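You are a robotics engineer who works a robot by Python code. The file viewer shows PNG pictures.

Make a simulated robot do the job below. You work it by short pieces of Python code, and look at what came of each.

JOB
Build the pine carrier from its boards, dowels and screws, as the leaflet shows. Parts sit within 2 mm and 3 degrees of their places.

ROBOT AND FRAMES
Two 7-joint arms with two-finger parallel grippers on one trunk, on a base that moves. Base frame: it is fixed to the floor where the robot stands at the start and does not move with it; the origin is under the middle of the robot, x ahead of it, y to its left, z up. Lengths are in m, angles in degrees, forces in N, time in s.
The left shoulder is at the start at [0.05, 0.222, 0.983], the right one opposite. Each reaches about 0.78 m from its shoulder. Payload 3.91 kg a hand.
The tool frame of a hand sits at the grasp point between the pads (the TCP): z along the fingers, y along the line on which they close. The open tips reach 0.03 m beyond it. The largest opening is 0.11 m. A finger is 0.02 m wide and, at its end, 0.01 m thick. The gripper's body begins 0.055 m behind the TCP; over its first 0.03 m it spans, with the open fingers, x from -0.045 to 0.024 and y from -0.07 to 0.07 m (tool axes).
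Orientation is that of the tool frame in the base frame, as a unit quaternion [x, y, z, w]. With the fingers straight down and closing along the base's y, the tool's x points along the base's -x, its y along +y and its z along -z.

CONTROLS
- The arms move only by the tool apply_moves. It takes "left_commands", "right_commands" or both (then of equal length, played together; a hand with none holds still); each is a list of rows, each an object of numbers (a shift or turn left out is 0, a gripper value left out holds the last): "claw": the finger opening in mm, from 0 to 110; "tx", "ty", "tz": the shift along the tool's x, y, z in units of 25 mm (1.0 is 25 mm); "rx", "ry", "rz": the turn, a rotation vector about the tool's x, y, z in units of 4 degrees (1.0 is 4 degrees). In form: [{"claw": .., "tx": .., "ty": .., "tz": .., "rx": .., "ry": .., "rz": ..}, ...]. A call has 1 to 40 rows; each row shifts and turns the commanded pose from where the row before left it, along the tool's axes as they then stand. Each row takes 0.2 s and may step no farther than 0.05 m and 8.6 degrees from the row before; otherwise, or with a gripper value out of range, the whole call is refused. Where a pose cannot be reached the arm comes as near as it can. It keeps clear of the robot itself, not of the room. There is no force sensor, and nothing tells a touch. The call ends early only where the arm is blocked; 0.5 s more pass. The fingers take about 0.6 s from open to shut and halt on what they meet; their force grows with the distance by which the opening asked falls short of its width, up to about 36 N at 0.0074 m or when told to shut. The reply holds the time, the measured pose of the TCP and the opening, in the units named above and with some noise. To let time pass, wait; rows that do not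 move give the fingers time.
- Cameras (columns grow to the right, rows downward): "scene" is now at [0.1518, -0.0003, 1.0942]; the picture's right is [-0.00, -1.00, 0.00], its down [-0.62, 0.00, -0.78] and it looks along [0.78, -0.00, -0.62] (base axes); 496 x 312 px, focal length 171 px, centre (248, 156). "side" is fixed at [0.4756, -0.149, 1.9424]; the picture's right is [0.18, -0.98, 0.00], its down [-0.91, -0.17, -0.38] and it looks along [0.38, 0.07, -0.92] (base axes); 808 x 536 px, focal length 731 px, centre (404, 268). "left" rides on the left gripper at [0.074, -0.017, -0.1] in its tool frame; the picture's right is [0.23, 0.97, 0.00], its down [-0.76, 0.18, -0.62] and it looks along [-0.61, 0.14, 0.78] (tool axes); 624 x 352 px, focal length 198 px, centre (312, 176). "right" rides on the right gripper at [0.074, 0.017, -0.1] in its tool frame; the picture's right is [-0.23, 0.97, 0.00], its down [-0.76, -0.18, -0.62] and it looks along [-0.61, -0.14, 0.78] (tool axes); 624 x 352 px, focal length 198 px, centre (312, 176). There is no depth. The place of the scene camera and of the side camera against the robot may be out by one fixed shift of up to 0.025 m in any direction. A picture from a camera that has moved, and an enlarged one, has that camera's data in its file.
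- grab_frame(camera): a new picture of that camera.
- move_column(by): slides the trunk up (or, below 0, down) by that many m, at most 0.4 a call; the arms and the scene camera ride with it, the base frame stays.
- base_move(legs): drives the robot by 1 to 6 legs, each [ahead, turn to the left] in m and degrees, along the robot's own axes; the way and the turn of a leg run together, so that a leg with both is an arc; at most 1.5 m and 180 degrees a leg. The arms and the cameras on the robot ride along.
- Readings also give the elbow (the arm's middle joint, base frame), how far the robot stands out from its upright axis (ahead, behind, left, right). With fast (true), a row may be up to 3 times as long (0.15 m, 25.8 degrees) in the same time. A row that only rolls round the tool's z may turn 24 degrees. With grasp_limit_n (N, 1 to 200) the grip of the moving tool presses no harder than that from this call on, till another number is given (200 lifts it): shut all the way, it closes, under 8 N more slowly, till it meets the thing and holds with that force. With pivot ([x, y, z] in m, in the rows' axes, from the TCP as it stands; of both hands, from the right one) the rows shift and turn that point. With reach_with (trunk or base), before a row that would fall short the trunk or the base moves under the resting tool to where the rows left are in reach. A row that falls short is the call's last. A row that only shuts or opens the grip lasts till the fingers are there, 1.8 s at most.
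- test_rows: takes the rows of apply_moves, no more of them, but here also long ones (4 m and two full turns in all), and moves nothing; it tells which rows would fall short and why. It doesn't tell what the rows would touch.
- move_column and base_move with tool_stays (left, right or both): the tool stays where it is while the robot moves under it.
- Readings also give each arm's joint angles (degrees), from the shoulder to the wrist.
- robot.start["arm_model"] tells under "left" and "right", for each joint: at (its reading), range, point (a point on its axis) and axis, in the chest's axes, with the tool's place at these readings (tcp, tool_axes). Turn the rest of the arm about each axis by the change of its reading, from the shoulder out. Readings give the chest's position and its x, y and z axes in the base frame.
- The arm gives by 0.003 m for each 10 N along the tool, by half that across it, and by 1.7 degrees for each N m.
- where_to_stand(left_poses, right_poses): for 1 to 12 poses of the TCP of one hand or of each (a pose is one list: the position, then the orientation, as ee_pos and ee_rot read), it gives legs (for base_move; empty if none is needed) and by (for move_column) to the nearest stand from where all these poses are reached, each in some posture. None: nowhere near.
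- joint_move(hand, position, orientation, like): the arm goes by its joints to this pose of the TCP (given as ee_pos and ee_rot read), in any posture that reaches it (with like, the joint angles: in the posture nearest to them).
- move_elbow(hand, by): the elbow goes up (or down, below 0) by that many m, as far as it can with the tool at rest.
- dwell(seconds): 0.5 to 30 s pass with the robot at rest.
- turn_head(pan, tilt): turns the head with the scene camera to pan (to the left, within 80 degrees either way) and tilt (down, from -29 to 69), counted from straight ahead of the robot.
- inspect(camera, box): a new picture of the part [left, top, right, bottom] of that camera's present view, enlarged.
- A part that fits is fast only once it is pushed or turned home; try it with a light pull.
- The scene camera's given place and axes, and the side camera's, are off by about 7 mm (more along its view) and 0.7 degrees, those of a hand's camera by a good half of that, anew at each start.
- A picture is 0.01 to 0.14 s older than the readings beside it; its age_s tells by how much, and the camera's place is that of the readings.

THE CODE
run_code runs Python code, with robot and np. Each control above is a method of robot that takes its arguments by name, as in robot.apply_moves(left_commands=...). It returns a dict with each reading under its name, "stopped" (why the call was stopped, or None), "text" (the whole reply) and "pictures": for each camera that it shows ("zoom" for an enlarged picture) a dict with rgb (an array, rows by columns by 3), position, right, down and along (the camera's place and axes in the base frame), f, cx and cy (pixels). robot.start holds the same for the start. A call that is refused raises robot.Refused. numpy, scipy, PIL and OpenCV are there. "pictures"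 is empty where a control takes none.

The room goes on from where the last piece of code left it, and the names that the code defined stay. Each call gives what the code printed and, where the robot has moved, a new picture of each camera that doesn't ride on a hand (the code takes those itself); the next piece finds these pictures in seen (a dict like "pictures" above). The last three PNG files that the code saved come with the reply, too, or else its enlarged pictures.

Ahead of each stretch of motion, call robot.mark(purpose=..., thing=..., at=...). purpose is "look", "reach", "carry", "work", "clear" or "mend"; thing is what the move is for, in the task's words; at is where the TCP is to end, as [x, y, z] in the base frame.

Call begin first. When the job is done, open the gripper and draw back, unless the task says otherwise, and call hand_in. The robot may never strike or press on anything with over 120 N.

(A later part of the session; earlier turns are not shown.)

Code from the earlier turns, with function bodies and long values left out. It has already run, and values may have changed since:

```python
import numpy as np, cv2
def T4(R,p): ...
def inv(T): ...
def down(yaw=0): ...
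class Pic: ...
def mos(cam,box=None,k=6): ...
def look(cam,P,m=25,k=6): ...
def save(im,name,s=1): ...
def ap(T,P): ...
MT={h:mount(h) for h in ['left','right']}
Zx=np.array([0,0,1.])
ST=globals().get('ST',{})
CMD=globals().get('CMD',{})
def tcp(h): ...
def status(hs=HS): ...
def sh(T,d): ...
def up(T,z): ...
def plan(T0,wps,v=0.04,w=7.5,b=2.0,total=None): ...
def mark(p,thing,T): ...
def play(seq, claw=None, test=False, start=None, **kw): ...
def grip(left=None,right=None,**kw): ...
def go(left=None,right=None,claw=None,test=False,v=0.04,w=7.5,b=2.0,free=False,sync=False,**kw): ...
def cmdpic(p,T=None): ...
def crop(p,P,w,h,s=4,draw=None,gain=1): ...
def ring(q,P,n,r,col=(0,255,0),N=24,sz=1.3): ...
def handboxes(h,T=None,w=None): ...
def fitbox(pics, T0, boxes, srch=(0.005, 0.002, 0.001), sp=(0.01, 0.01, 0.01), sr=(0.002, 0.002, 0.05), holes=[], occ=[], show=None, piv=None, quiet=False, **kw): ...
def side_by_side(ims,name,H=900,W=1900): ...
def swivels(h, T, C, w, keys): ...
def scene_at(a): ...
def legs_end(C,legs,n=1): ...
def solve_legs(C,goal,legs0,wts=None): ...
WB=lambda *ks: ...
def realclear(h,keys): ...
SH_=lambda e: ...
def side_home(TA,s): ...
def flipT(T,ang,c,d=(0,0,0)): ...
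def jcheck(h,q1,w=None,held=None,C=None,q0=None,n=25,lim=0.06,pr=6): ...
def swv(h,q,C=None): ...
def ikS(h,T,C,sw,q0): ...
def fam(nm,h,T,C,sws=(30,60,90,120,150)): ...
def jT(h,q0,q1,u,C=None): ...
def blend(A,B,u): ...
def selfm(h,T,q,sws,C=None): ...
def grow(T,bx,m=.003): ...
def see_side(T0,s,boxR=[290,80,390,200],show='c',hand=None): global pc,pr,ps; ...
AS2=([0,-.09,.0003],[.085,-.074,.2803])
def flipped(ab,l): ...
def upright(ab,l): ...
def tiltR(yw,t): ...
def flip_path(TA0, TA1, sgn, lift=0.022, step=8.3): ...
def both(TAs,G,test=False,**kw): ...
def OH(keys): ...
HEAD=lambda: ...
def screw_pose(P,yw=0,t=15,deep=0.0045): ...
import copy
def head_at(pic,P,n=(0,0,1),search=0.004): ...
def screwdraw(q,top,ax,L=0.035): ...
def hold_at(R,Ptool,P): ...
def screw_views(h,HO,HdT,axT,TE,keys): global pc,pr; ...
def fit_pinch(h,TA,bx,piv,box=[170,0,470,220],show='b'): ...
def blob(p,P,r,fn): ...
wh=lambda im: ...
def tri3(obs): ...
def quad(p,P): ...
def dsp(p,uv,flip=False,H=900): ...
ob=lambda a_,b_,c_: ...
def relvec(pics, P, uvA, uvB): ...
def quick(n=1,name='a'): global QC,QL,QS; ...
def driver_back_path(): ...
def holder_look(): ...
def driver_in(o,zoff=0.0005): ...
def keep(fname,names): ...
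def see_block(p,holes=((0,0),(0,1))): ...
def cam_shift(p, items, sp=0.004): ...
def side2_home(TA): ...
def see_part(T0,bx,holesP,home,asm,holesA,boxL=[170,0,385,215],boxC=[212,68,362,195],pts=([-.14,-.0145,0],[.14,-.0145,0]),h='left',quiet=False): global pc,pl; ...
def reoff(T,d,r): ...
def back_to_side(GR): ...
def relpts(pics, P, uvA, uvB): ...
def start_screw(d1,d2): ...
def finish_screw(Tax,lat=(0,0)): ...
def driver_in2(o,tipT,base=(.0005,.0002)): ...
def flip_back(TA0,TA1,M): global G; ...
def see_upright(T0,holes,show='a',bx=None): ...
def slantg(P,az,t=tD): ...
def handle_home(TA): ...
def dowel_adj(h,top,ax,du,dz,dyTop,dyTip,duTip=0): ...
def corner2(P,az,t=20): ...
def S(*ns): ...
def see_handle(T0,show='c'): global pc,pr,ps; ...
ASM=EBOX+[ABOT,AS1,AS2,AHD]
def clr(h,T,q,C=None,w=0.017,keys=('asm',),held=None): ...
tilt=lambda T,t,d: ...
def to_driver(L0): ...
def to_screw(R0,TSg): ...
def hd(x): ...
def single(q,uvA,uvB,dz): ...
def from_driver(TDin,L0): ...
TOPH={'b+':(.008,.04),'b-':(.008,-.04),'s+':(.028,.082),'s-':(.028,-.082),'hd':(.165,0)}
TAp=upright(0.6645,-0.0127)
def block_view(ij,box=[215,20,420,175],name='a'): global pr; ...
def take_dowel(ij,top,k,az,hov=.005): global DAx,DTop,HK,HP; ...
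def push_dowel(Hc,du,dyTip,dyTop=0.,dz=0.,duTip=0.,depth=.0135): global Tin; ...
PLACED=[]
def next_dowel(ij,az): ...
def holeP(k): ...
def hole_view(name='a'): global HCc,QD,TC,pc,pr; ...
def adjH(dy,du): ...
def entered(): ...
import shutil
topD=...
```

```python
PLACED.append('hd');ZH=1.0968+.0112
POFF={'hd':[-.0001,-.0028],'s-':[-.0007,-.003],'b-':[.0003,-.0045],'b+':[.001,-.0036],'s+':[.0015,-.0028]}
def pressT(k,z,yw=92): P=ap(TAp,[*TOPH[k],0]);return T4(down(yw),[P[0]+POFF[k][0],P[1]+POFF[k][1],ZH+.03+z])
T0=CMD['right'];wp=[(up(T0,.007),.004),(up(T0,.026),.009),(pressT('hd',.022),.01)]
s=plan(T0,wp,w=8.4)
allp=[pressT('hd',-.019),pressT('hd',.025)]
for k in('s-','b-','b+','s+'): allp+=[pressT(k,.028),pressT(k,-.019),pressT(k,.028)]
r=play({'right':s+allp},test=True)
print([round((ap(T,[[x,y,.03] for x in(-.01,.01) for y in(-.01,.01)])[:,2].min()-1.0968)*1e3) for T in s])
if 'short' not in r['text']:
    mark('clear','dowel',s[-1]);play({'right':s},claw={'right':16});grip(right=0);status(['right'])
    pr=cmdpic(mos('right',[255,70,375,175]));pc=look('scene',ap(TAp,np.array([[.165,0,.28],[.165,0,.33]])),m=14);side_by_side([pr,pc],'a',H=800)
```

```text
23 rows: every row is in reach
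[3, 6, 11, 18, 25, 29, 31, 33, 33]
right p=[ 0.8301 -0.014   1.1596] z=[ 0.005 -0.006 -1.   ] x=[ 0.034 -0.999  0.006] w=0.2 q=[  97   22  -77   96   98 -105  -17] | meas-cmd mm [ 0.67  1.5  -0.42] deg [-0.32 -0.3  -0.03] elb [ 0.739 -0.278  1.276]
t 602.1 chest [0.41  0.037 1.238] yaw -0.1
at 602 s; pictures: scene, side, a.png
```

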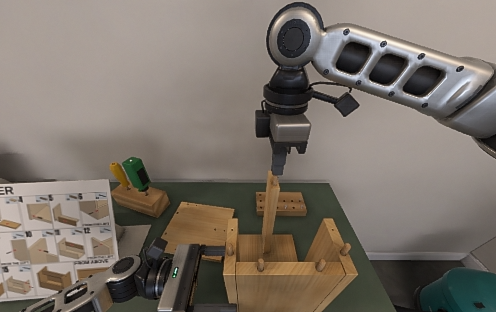

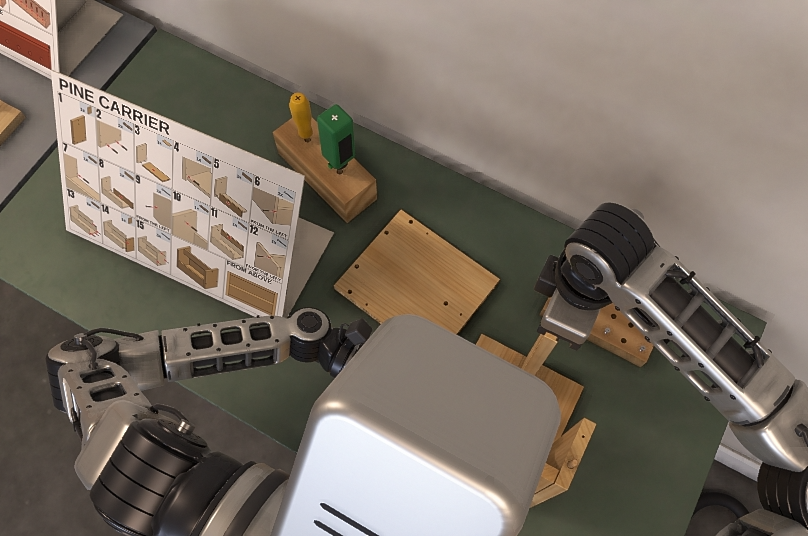

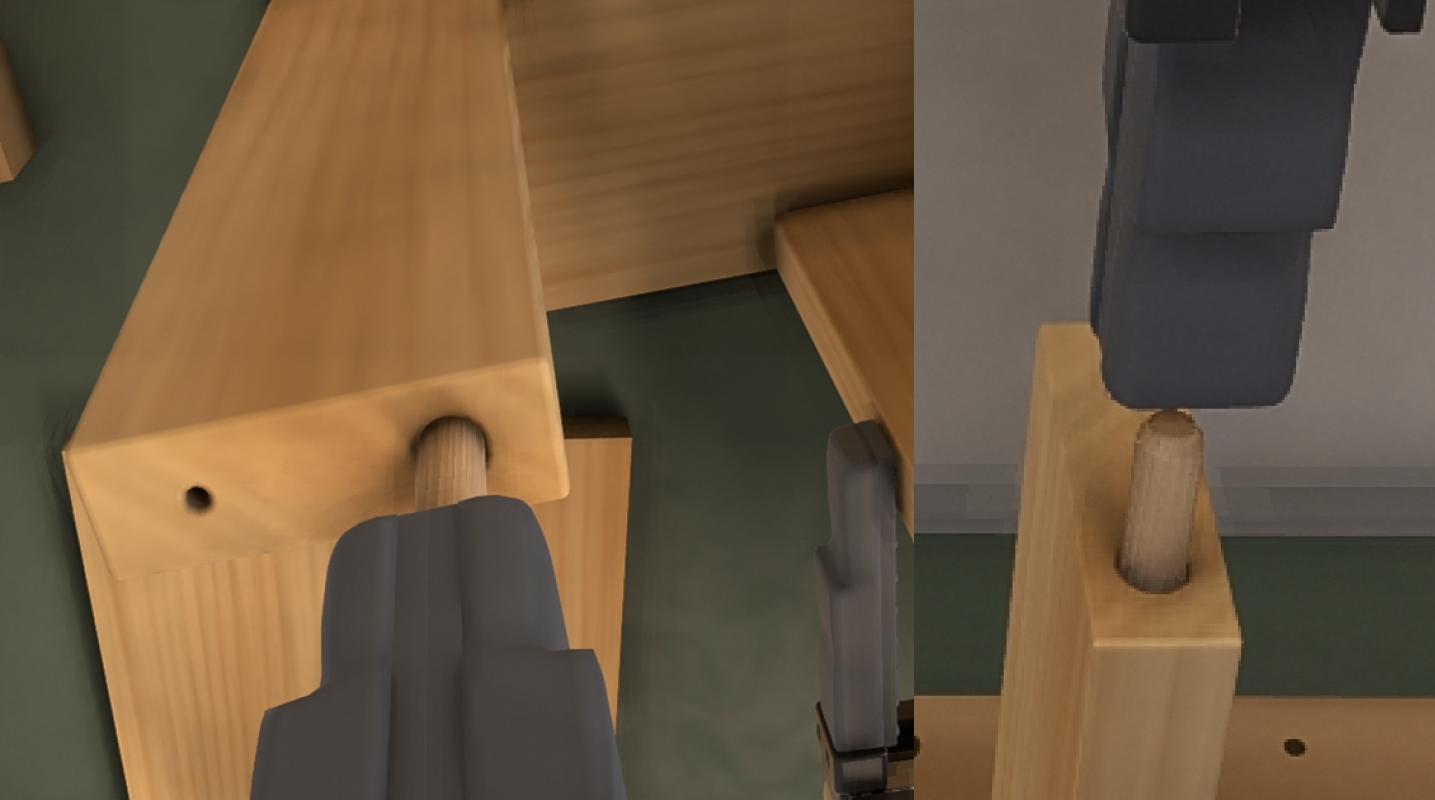

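```python
def press(k,deep=.019,first=False):
    wp=[] if first else [(up(CMD['right'],.032),.011),(T4(CMD['right'][:3,:3],CMD['right'][:3,3]*[1,1,0]+[0,0,ZH+.03+.026]),.012),(pressT(k,.027),.03)]
    wp+=[(pressT(k,.013),.008),(pressT(k,-deep),.005)]
    mark('work','dowel',pressT(k,0));go(right=wp,b=1.4);status(['right'])
    print(k,'proud by readings %.1f'%((ST['right'][2,3]-.03-1.0968)*1e3))
POFF['hd']=[-.0003,-.0018]
press('hd',first=True)
pc=look('scene',ap(TAp,np.array([[.165,0,.28],[.165,0,.33]])),m=14);pr=cmdpic(mos('right',[255,70,375,175]));side_by_side([pr,pc],'a',H=800)
```

```text
right p=[ 0.8292 -0.0122  1.1385] z=[ 0.02  0.01 -1.  ] x=[ 0.037 -0.999 -0.009] w=0.2 q=[ 98  23 -82  98  98 -99 -17] | meas-cmd mm [ 0.01  2.33 19.46] deg [ 0.57 -1.14  0.09] elb [ 0.736 -0.283  1.275]
t 604.2 chest [0.407 0.038 1.234] yaw -0.1
hd proud by readings 11.7
at 604 s; pictures: scene, side, a.png
```

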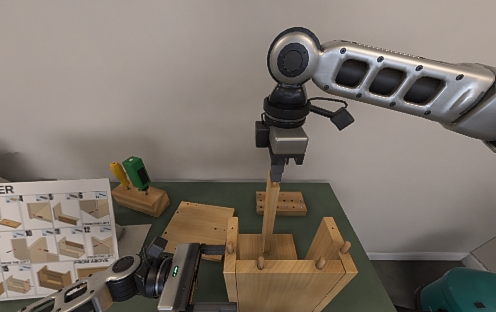

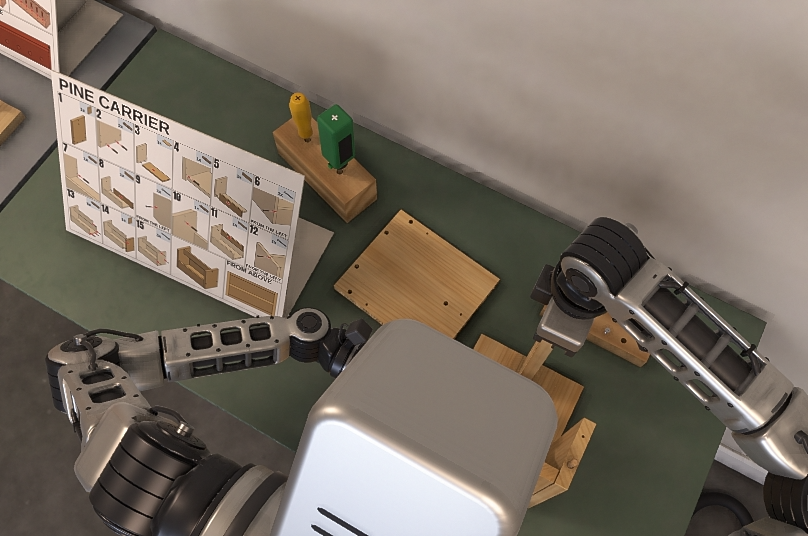

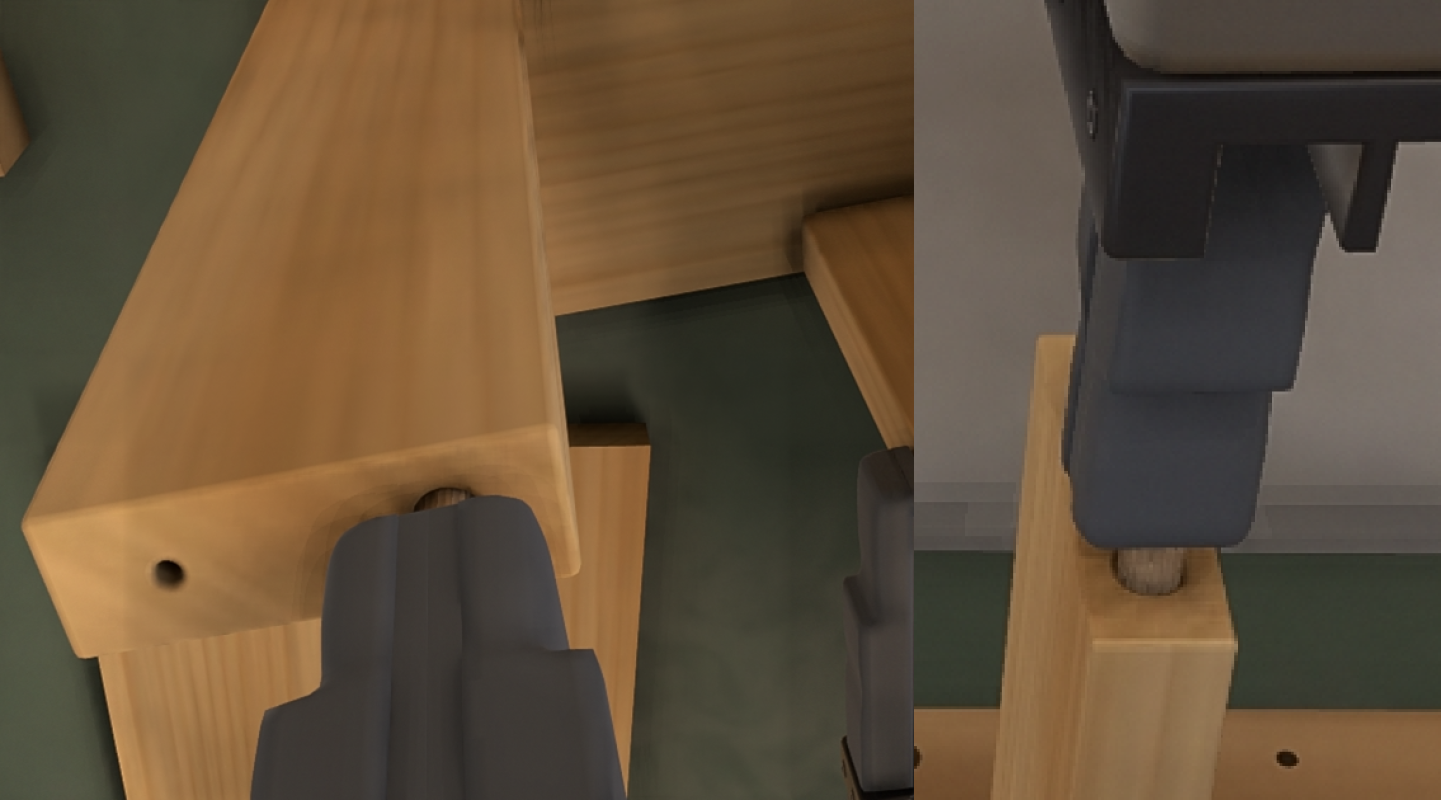

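```python
def pview(k): return [cmdpic(mos('right',[265,100,365,160])),look('scene',ap(TAp,np.array([[*TOPH[k],.28],[*TOPH[k],.31]])),m=16)]
press('s-');side_by_side(pview('s-'),'a',H=600)
```

```text
right p=[ 0.6926 -0.0967  1.1347] z=[ 0.018  0.004 -1.   ] x=[ 0.034 -0.999 -0.003] w=0.2 q=[ 98  45 -77 135 107 -99   0] | meas-cmd mm [ 0.85  0.96 15.75] deg [ 0.22 -1.03 -0.04] elb [ 0.678 -0.382  1.271]
t 608.2 chest [0.408 0.038 1.236] yaw -0.1
s- proud by readings 7.9
at 608 s; pictures: scene, side, a.png
```

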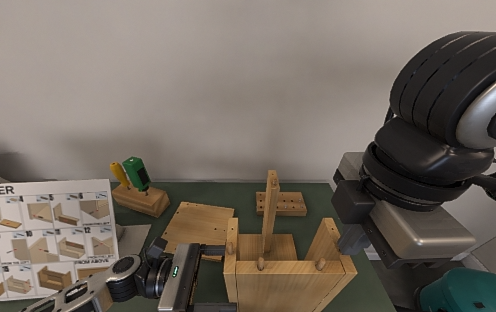

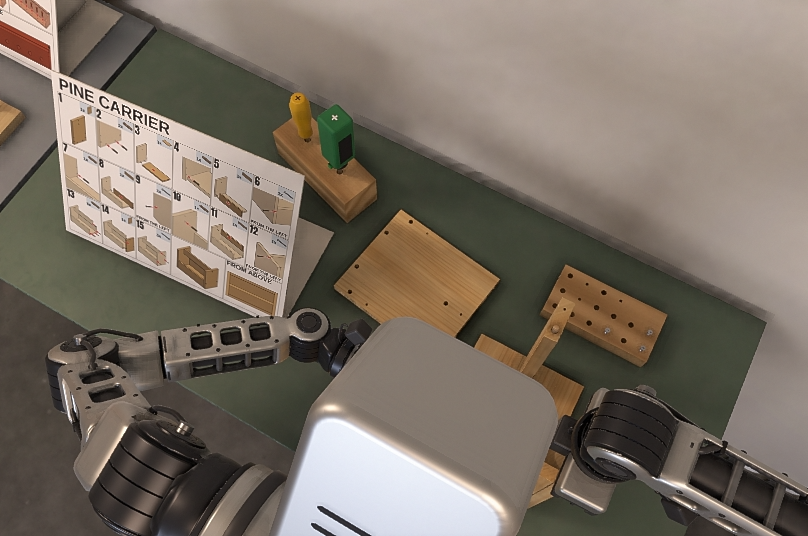

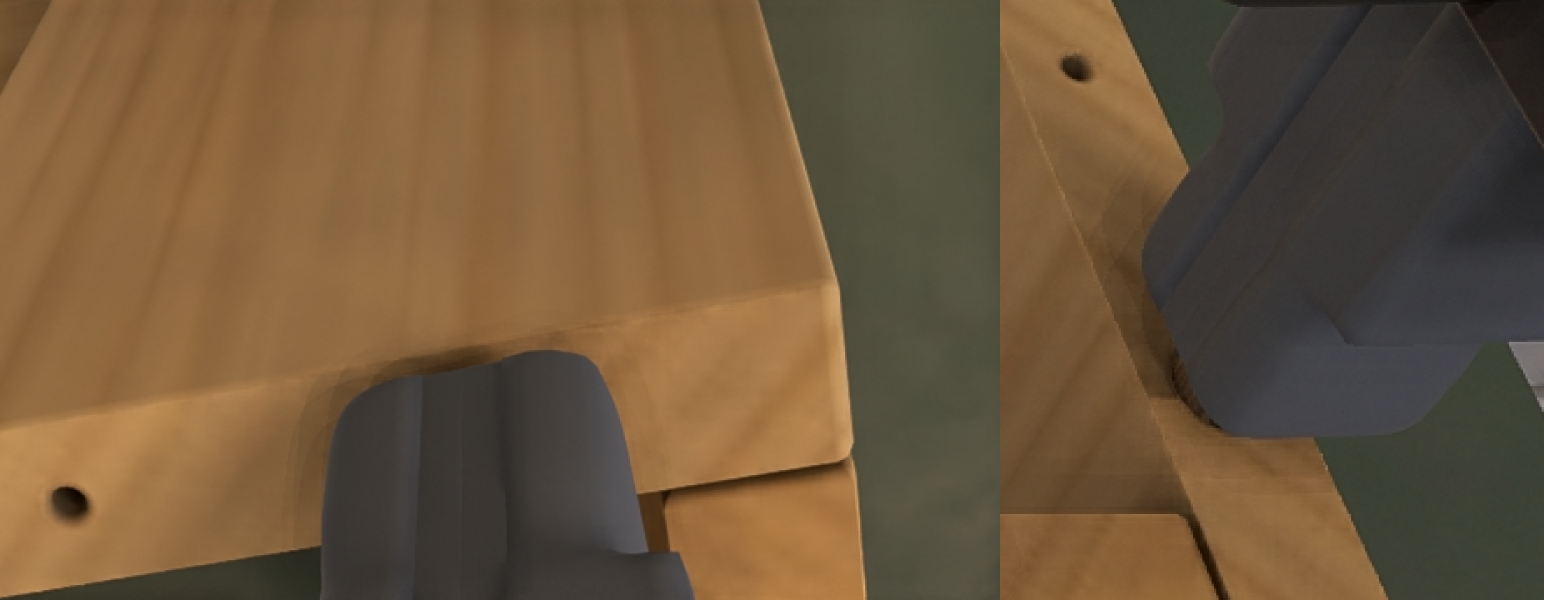

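```python
k='b-';mark('reach','dowel',pressT(k,.02))
go(right=[(up(CMD['right'],.030),.011),(T4(CMD['right'][:3,:3],CMD['right'][:3,3]*[1,1,0]+[0,0,ZH+.03+.024]),.012),(pressT(k,.025),.03),(pressT(k,.02),.008)],b=1.4);status()
pr=cmdpic(mos('right',[150,0,420,190]));pc=mos('scene',[215,160,370,290])
side_by_side([pr,pc],'a',H=800)
```

```text
left p=[0.7068 0.093  0.9603] z=[ 0.006 -1.    -0.007] x=[ 0.003 -0.007  1.   ] w=84.7 q=[ 10  50 -50 110 143 -43  72] | meas-cmd mm [-0.87 -1.02  1.22] deg [0.39 0.15 0.16] elb [0.51  0.478 1.042]
right p=[ 0.6734 -0.0544  1.159 ] z=[ 0.002 -0.003 -1.   ] x=[ 0.035 -0.999  0.003] w=0.2 q=[102  34 -75 132 112 -99   9] | meas-cmd mm [0.56 2.76 0.97] deg [-0.15 -0.12  0.03] elb [ 0.71  -0.338  1.297]
t 610.0 chest [0.409 0.038 1.236] yaw -0.1
at 610 s; pictures: scene, side, a.png
```

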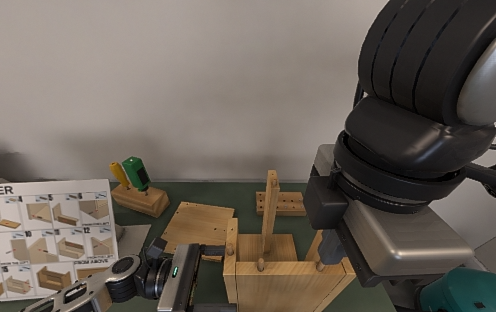

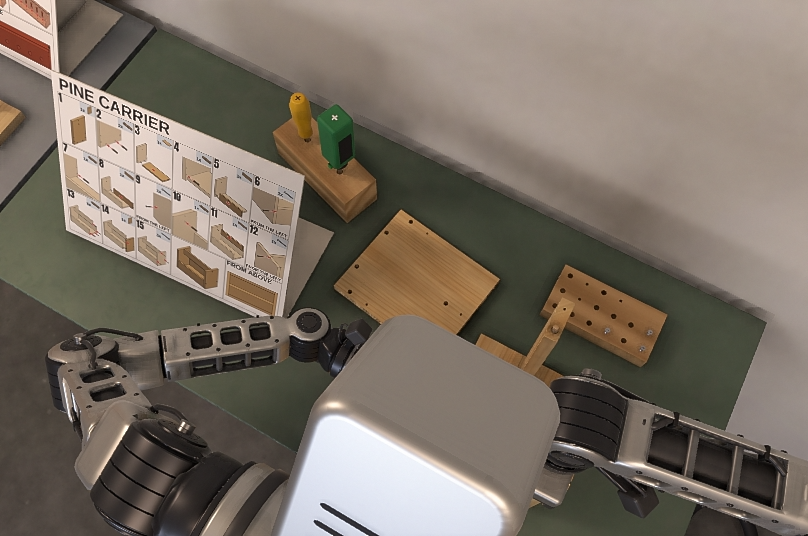

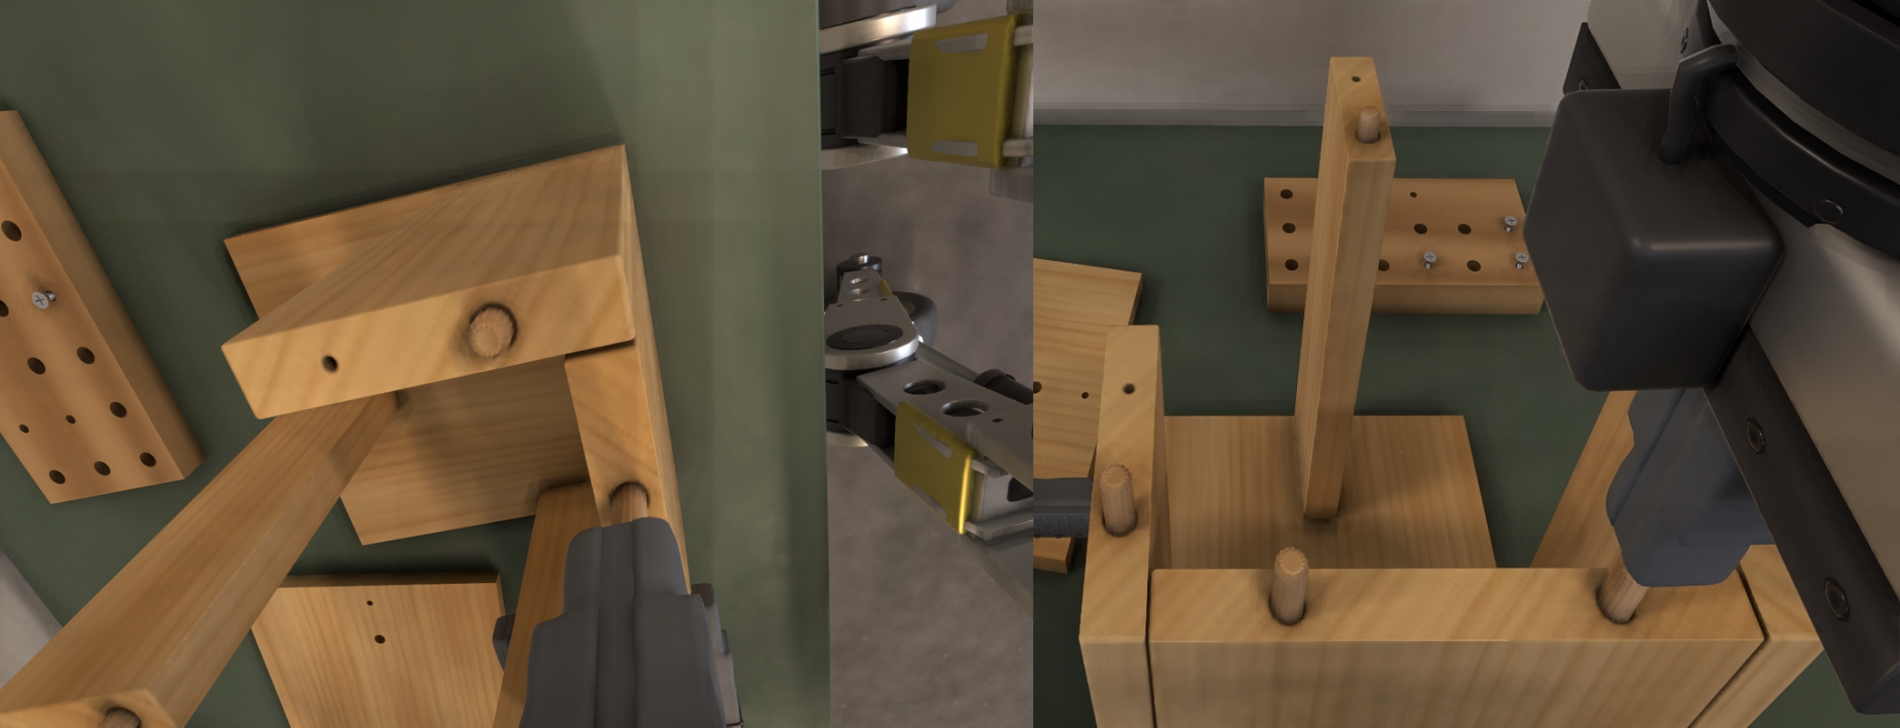

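```python
DBX=lambda T,hs:[(T,[TOPH[k][0]-.006,TOPH[k][1]-.006,.28],[TOPH[k][0]+.006,TOPH[k][1]+.006,.2803+hs]) for k in TOPH]
PIL_=[([.064,.082,.2798],[0,0,1],.0016),([.064,-.082,.2798],[0,0,1],.0016),([.196,0,.2798],[0,0,1],.0016)]
occ=handboxes('right')+handboxes('left')+DBX(TAp,.025)+[(ST['right'],[-.06,-.075,-.26],[.11,.075,-.05])]
TS=fitbox([pc],TAp,ASM,holes=PIL_,occ=occ,srch=(0.004,0.002,0.001),sp=(.004,.004,.003),sr=(.01,.01,.01),piv=[.064,0,.28])
pr2=copy.copy(pr);pr2.T0=ST['right']@MT['right']
TR_=fitbox([pr2],TAp,ASM,holes=PIL_,occ=handboxes('right')+handboxes('left')+DBX(TAp,.025),srch=(0.004,0.002,0.001),sp=(.004,.004,.003),sr=(.01,.01,.01),piv=[.064,0,.28],show='b')
def dview(p,T,k,hs,s=6,w=110):
    P=ap(T,[*TOPH[k],.2803]);q=crop(p,P+[0,0,.006],w,w*1.2,s,gain=1.2);ring(q,P,Zx,.005,(0,200,255),N=16)
    for h_,c in zip(hs,((255,0,0),(0,255,0))): ring(q,P+[0,0,h_],Zx,.0026,c,N=14)
    return q
side_by_side([dview(pr2,TR_,'s-',(.008,.0112)),dview(pc,TS,'hd',(.008,.0112),s=8,w=80)],'a',H=760)
```

```text
box p [ 0.6635 -0.0126  0.816 ] shift mm [-1.21  0.51 -0.48] rot [-0.02 -0.03  0.28] sd [0.12 0.05 0.24] [0.03 0.03 0.03] holes 2
    0y-z+:0.06(32) 0x+z+:-0.12(41) 0y+z+:-0.09(18) 0x-z+:-0.11(19) 0x-y+:-0.78(63) 0x-y-:-0.03(52) 0x+y-:0.41(29) 0y+z-:-0.59(9) 0x-z-:0.45(2) 0x+y+:0.13(46)
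box p [ 0.6642 -0.013   0.8151] shift mm [-2.94 -0.79 -0.79] rot [ 0.14 -0.54  0.16] sd [0.04 0.05 0.2 ] [0.01 0.01 0.02] holes 0
    0y-z-:-0.02(54) 0y-z+:-0.01(57) 0y+z+:-0.01(31) 0x-z-:0.04(59) 0x-z+:0.04(41) 0x+z+:-0.25(12) 0x-y-:0.00(121) 0x-y+:-0.00(96) 0x+y-:-0.19(85)
at 610 s; pictures: b.png, a.png
```

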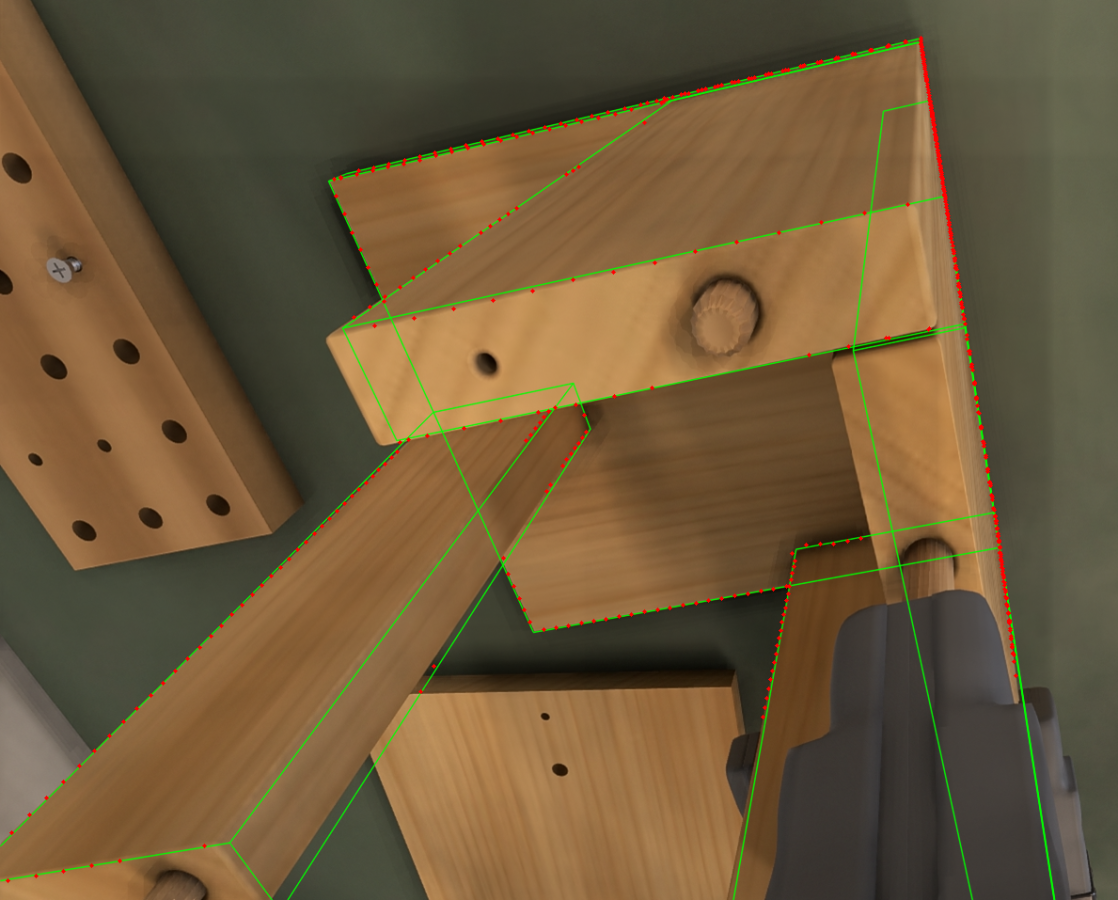

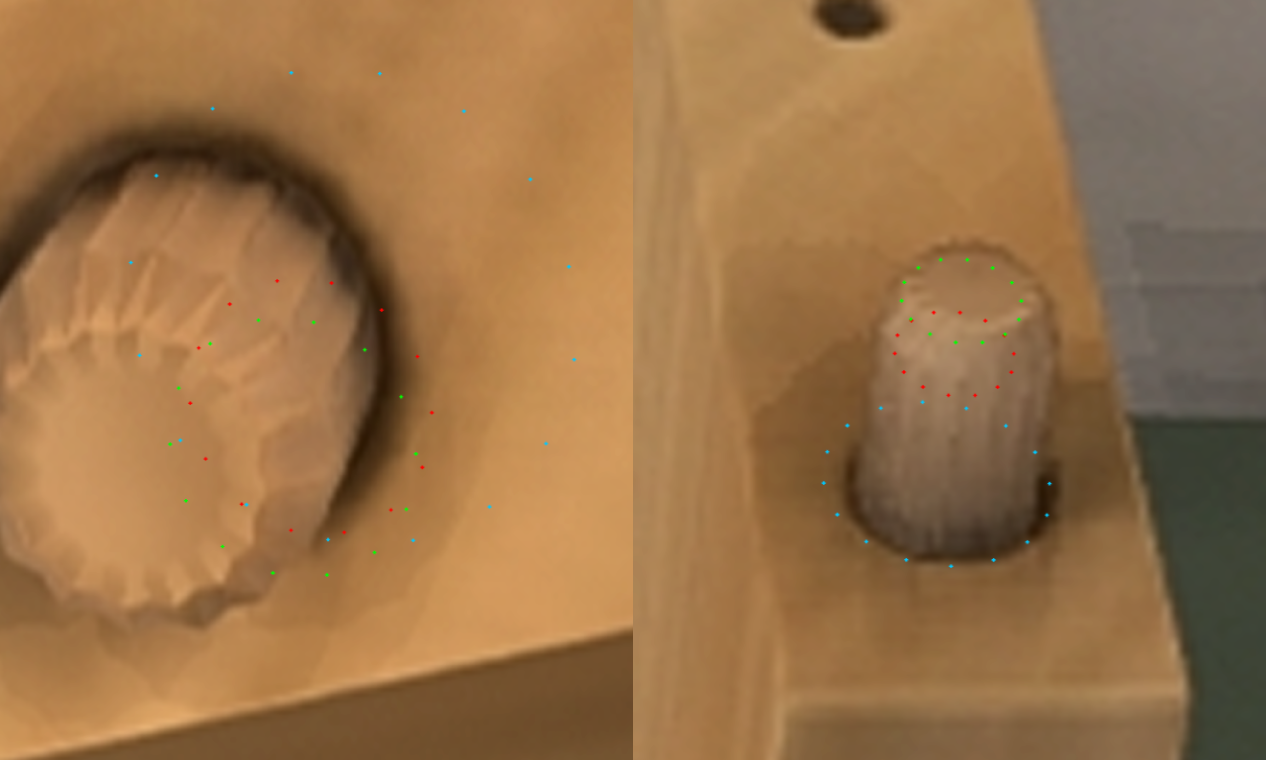

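```python
ps=mos('side',[62,195,170,275]);save(ps,'a',2.5)
import glob
print(len(glob.glob('*.png')),[f for f in glob.glob('*') if not f.endswith('zoom.png')][:80])
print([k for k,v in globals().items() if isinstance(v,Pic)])
```

```text
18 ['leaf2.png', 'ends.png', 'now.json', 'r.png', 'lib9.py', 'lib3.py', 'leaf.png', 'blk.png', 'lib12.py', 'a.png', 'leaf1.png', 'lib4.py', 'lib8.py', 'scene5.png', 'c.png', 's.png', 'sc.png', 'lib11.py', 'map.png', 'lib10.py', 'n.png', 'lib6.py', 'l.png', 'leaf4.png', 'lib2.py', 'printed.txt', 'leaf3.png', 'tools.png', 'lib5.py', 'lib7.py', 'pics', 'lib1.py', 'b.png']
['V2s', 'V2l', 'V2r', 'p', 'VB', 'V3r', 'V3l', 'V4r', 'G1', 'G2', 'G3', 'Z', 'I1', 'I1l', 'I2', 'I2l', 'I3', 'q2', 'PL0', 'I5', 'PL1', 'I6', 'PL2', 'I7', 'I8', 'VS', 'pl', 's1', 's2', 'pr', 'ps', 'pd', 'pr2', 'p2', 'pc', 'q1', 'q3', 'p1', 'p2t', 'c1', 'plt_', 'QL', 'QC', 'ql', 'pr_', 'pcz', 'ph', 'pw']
at 610 s; pictures: a.png
```

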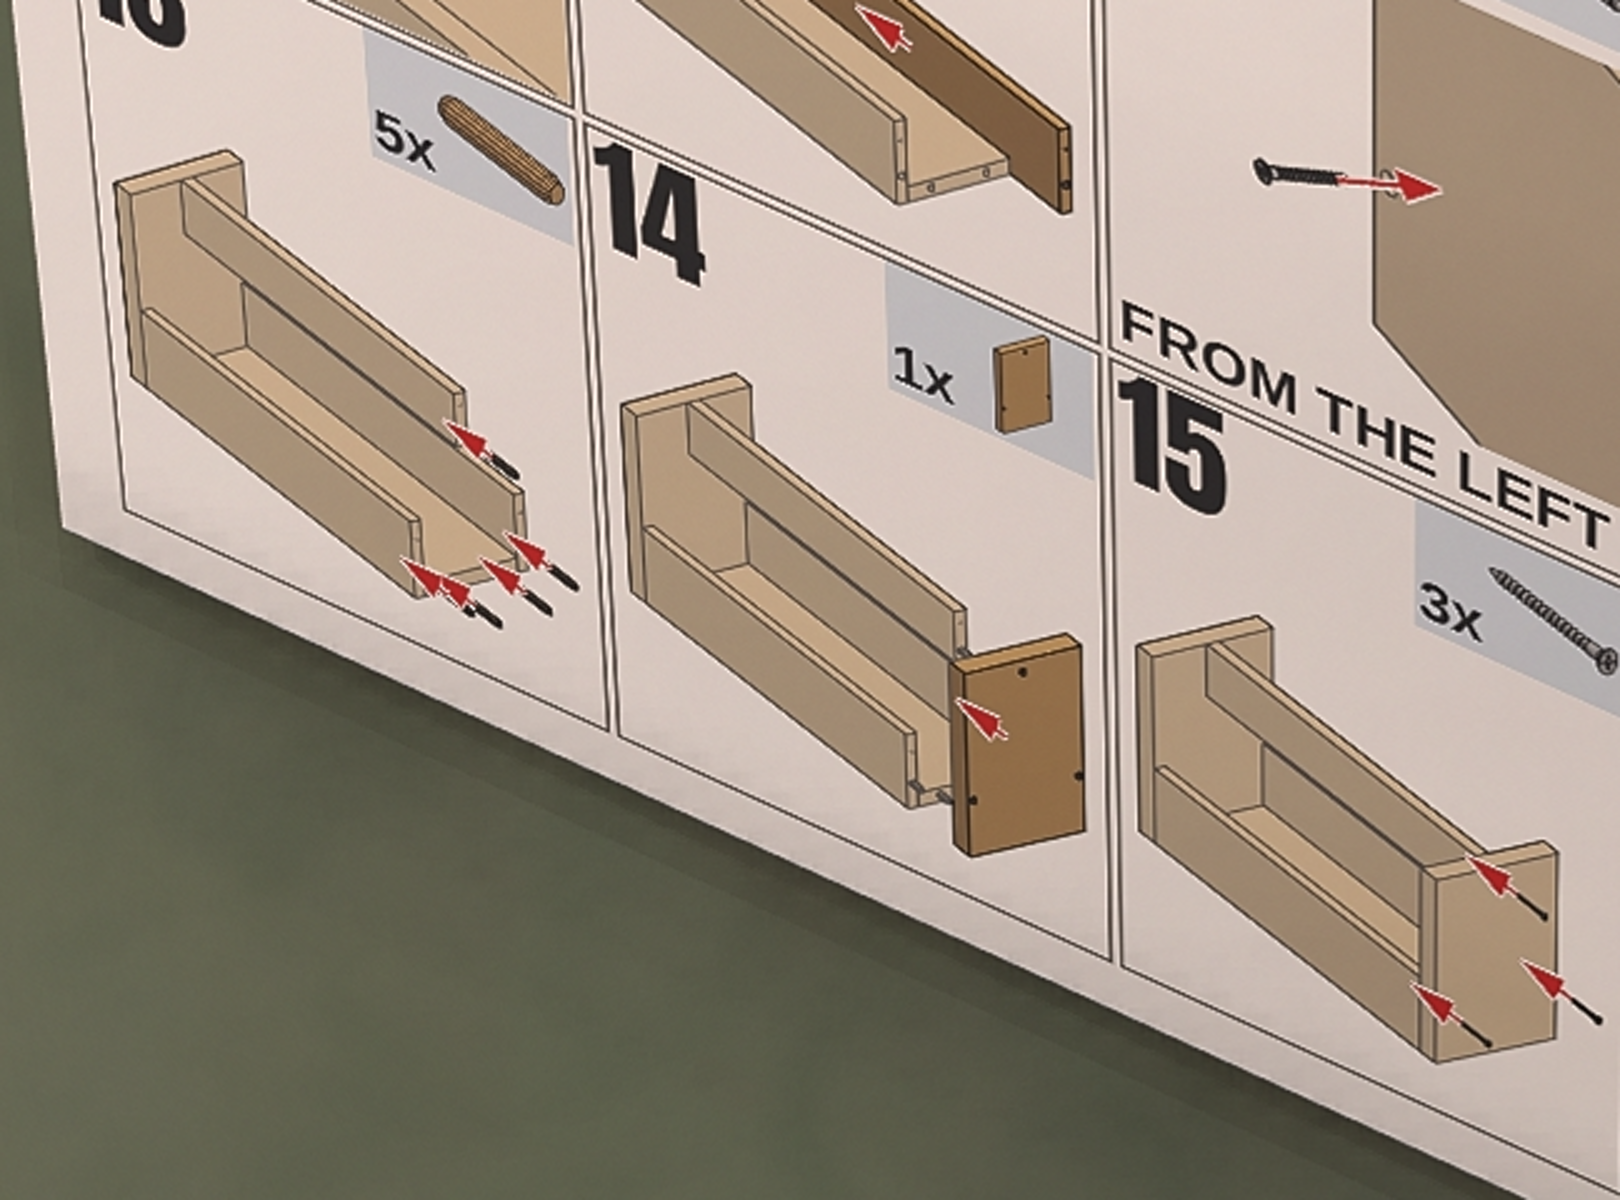

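```python
acc=[]
for i in range(4):
    z=robot.inspect(camera='side',box=[90+i*.37,215+i*.29,90+i*.37+808/12,215+i*.29+536/12])['pictures']['zoom'];acc.append(z)
print(z['rgb'].shape,z['f'])
im=ps.rgb
a_=cv2.resize(im[235:335,345:405],None,fx=10,fy=10,interpolation=cv2.INTER_CUBIC);b_=cv2.resize(im[160:260,155:240],None,fx=10,fy=10,interpolation=cv2.INTER_CUBIC)
side_by_side([a_,b_],'a',H=1000);save(acc[0]['rgb'],'b',2)
```

```text
(536, 808, 3) 8781.5
at 610 s; pictures: a.png, b.png
```

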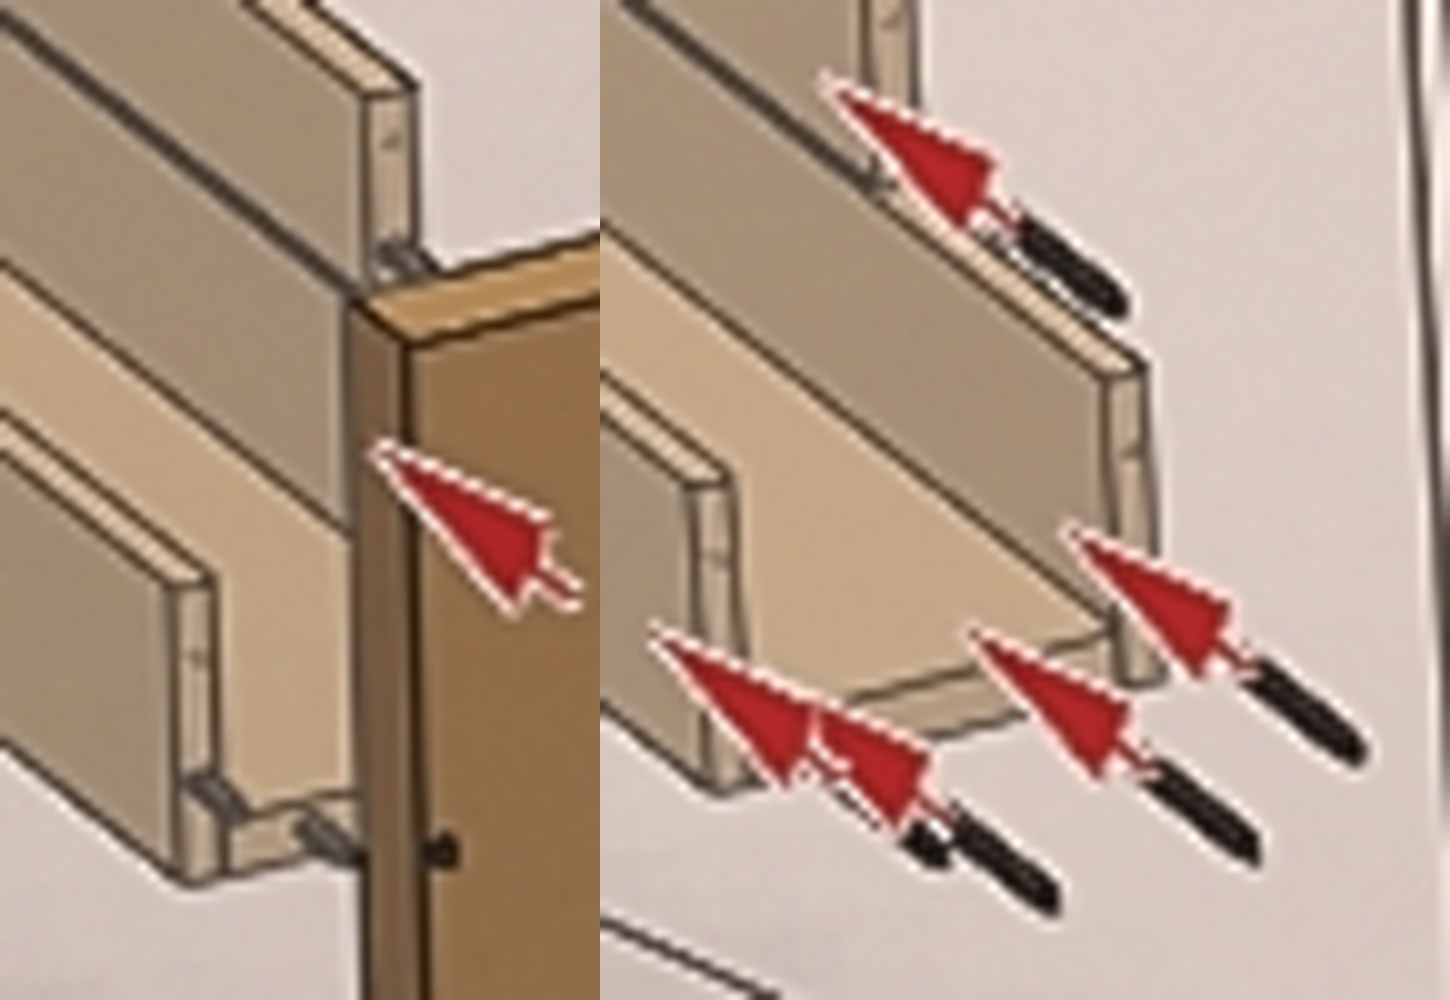

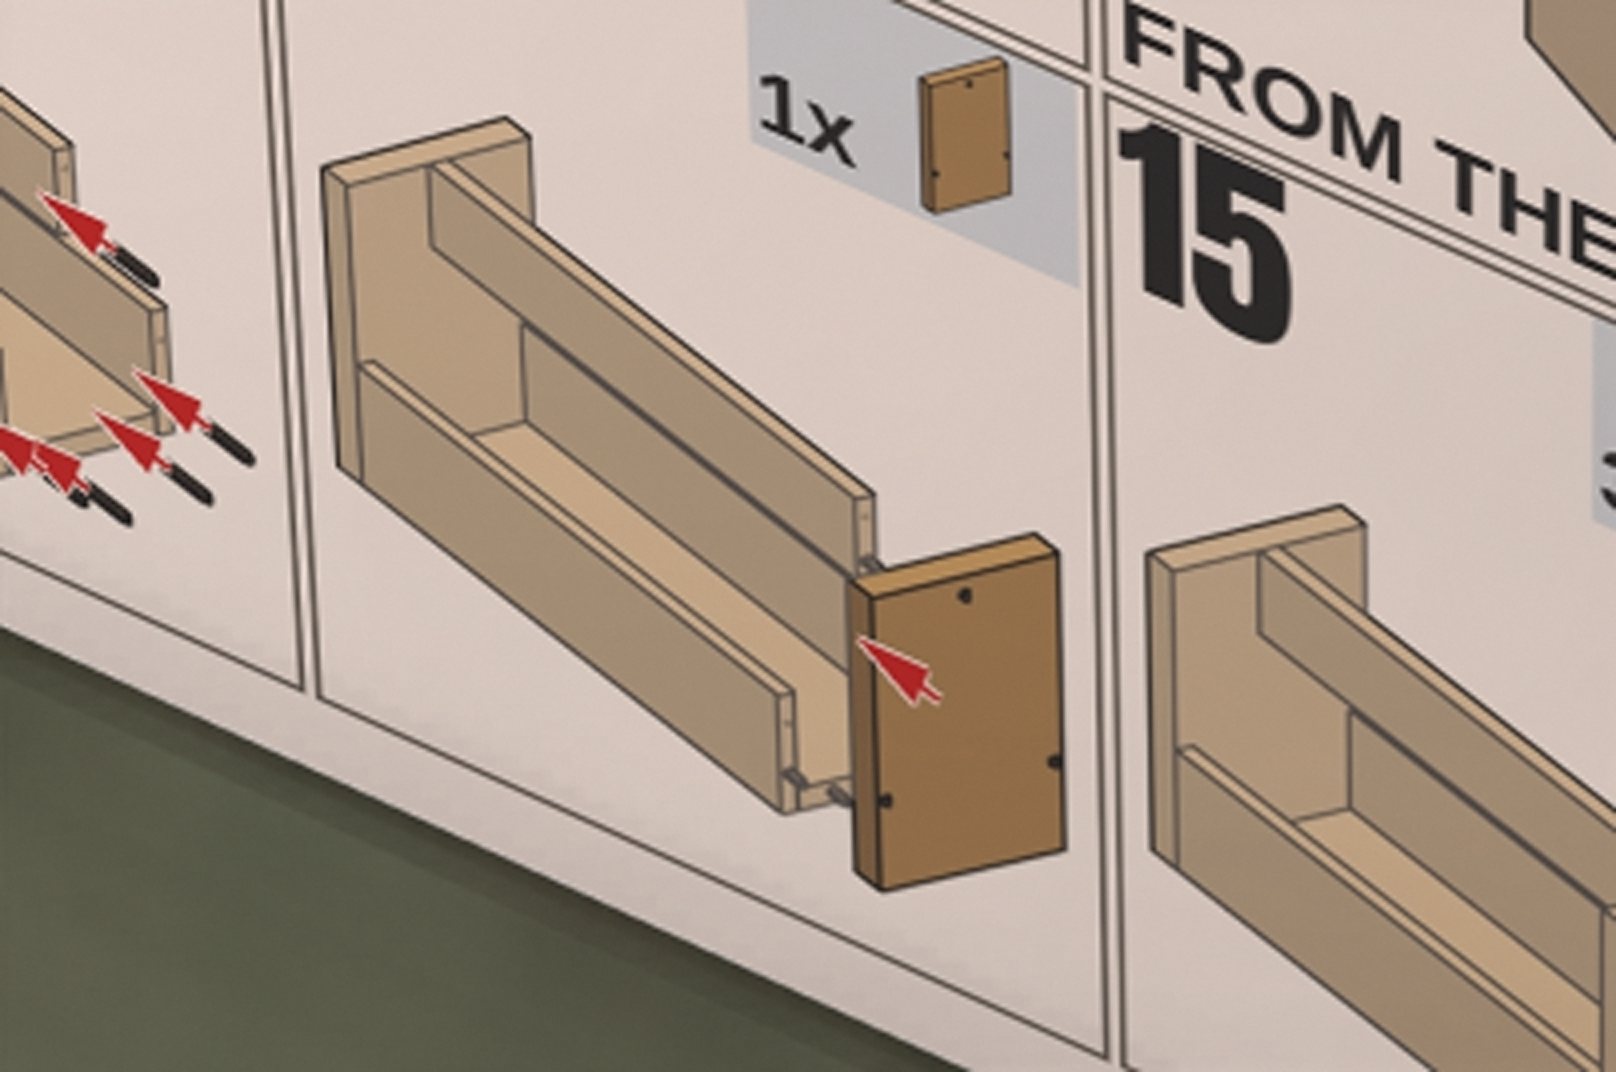

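```python
def zread(h='right',n=3): return np.mean([ST[h][2,3]]+[tcp(h)[2,3] for i in range(n)])
print('left z',[round((tcp('left')[2,3]-CMD['left'][2,3])*1e3,2) for i in range(3)],'right',[round((tcp('right')[2,3]-CMD['right'][2,3])*1e3,2) for i in range(3)])
def topfit(k,show=None):
    p=mos('right',[190,60,400,175]);p=cmdpic(p,ST['right'])
    return p
def stage(k,z,v=.004):
    mark('work','dowel',pressT(k,0));go(right=[(pressT(k,z),v)],b=1.2)
    zc=ST['right_cam'][2,3];ze=ST['right_ee'][2,3];print(k,'cmd %.1f'%((z+.0112)*1e3),'proud by cam pose %.1f by ee %.1f'%((zc-.03-1.0968)*1e3,(ze-.03-1.0968)*1e3),'left dz %.1f'%((ST['left'][2,3]-CMD['left'][2,3])*1e3))
POFF['b-']=[.0003,-.0045]
stage('b-',-.004);stage('b-',-.008)
```

```text
left z [np.float64(0.53), np.float64(0.53), np.float64(0.53)] right [np.float64(0.24), np.float64(0.24), np.float64(0.24)]
b- cmd 7.2 proud by cam pose 15.5 by ee 15.9 left dz 1.3
b- cmd 3.2 proud by cam pose 12.8 by ee 13.6 left dz 0.9
at 613 s; pictures: scene, side
```

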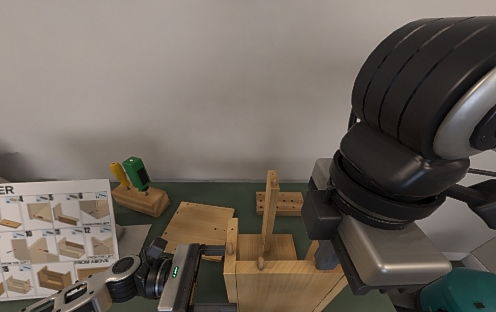

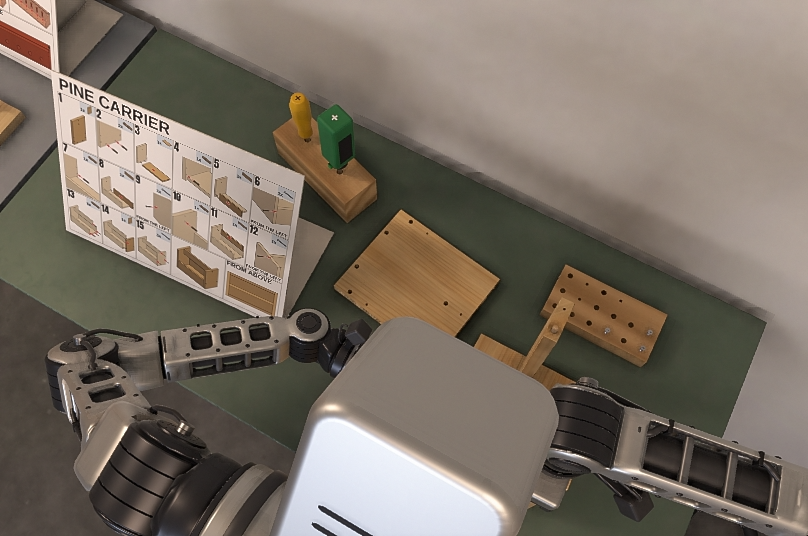

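```python
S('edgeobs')
def slab(b): return ([b[0][0],b[0][1],.2800],list(b[1]))
def tipheight(boxes,holes=[],box=[170,30,400,150],show=None,d0=(0,0,0)):
    p=cmdpic(mos('right',box),ST['right']);tipheight.p=p
    T=fitbox([p],sh(TAp,d0),boxes,holes=holes,occ=handboxes('right')+DBX(TAp,.014),srch=(0.003,0.0015,0.001),sp=(.004,.004,.003),sr=(.003,.003,.01),piv=[.028,-.06,.28],show=show)
    tipheight.T=T;h=ap(inv(T),ap(ST['right'],[0,0,.03]));print('fingertips at',(h*1e3-[0,0,280.3]).round(2));return h
h=tipheight([slab(AS2)],PIL_[1:2],show='a')
```

```text
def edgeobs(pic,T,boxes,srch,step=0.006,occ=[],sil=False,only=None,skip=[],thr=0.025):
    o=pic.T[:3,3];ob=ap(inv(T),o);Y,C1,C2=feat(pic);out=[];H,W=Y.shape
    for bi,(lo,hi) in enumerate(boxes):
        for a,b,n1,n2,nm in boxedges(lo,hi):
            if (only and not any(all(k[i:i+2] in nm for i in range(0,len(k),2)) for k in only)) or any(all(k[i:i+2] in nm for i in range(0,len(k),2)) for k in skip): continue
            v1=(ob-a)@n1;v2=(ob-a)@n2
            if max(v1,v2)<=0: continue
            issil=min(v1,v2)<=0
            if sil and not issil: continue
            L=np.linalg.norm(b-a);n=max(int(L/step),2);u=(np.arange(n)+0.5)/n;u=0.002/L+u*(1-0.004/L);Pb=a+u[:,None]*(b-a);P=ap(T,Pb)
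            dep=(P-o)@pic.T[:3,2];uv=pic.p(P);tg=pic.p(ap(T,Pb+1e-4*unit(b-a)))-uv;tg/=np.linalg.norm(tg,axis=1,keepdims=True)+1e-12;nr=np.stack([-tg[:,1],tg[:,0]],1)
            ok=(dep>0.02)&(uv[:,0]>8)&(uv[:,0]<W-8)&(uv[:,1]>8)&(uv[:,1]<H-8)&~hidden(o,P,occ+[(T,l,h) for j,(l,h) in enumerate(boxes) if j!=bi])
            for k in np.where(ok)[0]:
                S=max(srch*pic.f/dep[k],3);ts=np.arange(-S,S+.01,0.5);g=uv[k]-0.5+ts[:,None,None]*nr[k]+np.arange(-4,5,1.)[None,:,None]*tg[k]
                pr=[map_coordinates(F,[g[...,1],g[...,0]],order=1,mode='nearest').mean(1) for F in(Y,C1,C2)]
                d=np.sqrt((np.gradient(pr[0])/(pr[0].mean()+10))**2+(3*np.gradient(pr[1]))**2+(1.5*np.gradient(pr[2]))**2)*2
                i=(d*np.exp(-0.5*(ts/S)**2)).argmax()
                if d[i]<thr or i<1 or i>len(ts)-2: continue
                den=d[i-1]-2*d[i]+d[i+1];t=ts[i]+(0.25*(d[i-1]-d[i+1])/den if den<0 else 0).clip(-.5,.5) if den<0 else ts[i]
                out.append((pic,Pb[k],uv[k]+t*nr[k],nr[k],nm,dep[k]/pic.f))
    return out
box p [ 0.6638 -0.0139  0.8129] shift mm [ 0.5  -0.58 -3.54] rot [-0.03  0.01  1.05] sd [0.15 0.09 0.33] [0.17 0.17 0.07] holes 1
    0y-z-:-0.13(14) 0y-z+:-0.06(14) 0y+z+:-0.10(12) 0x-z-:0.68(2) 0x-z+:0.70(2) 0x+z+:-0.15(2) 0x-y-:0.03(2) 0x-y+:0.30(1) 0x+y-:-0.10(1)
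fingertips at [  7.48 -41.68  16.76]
at 613 s; pictures: a.png
```

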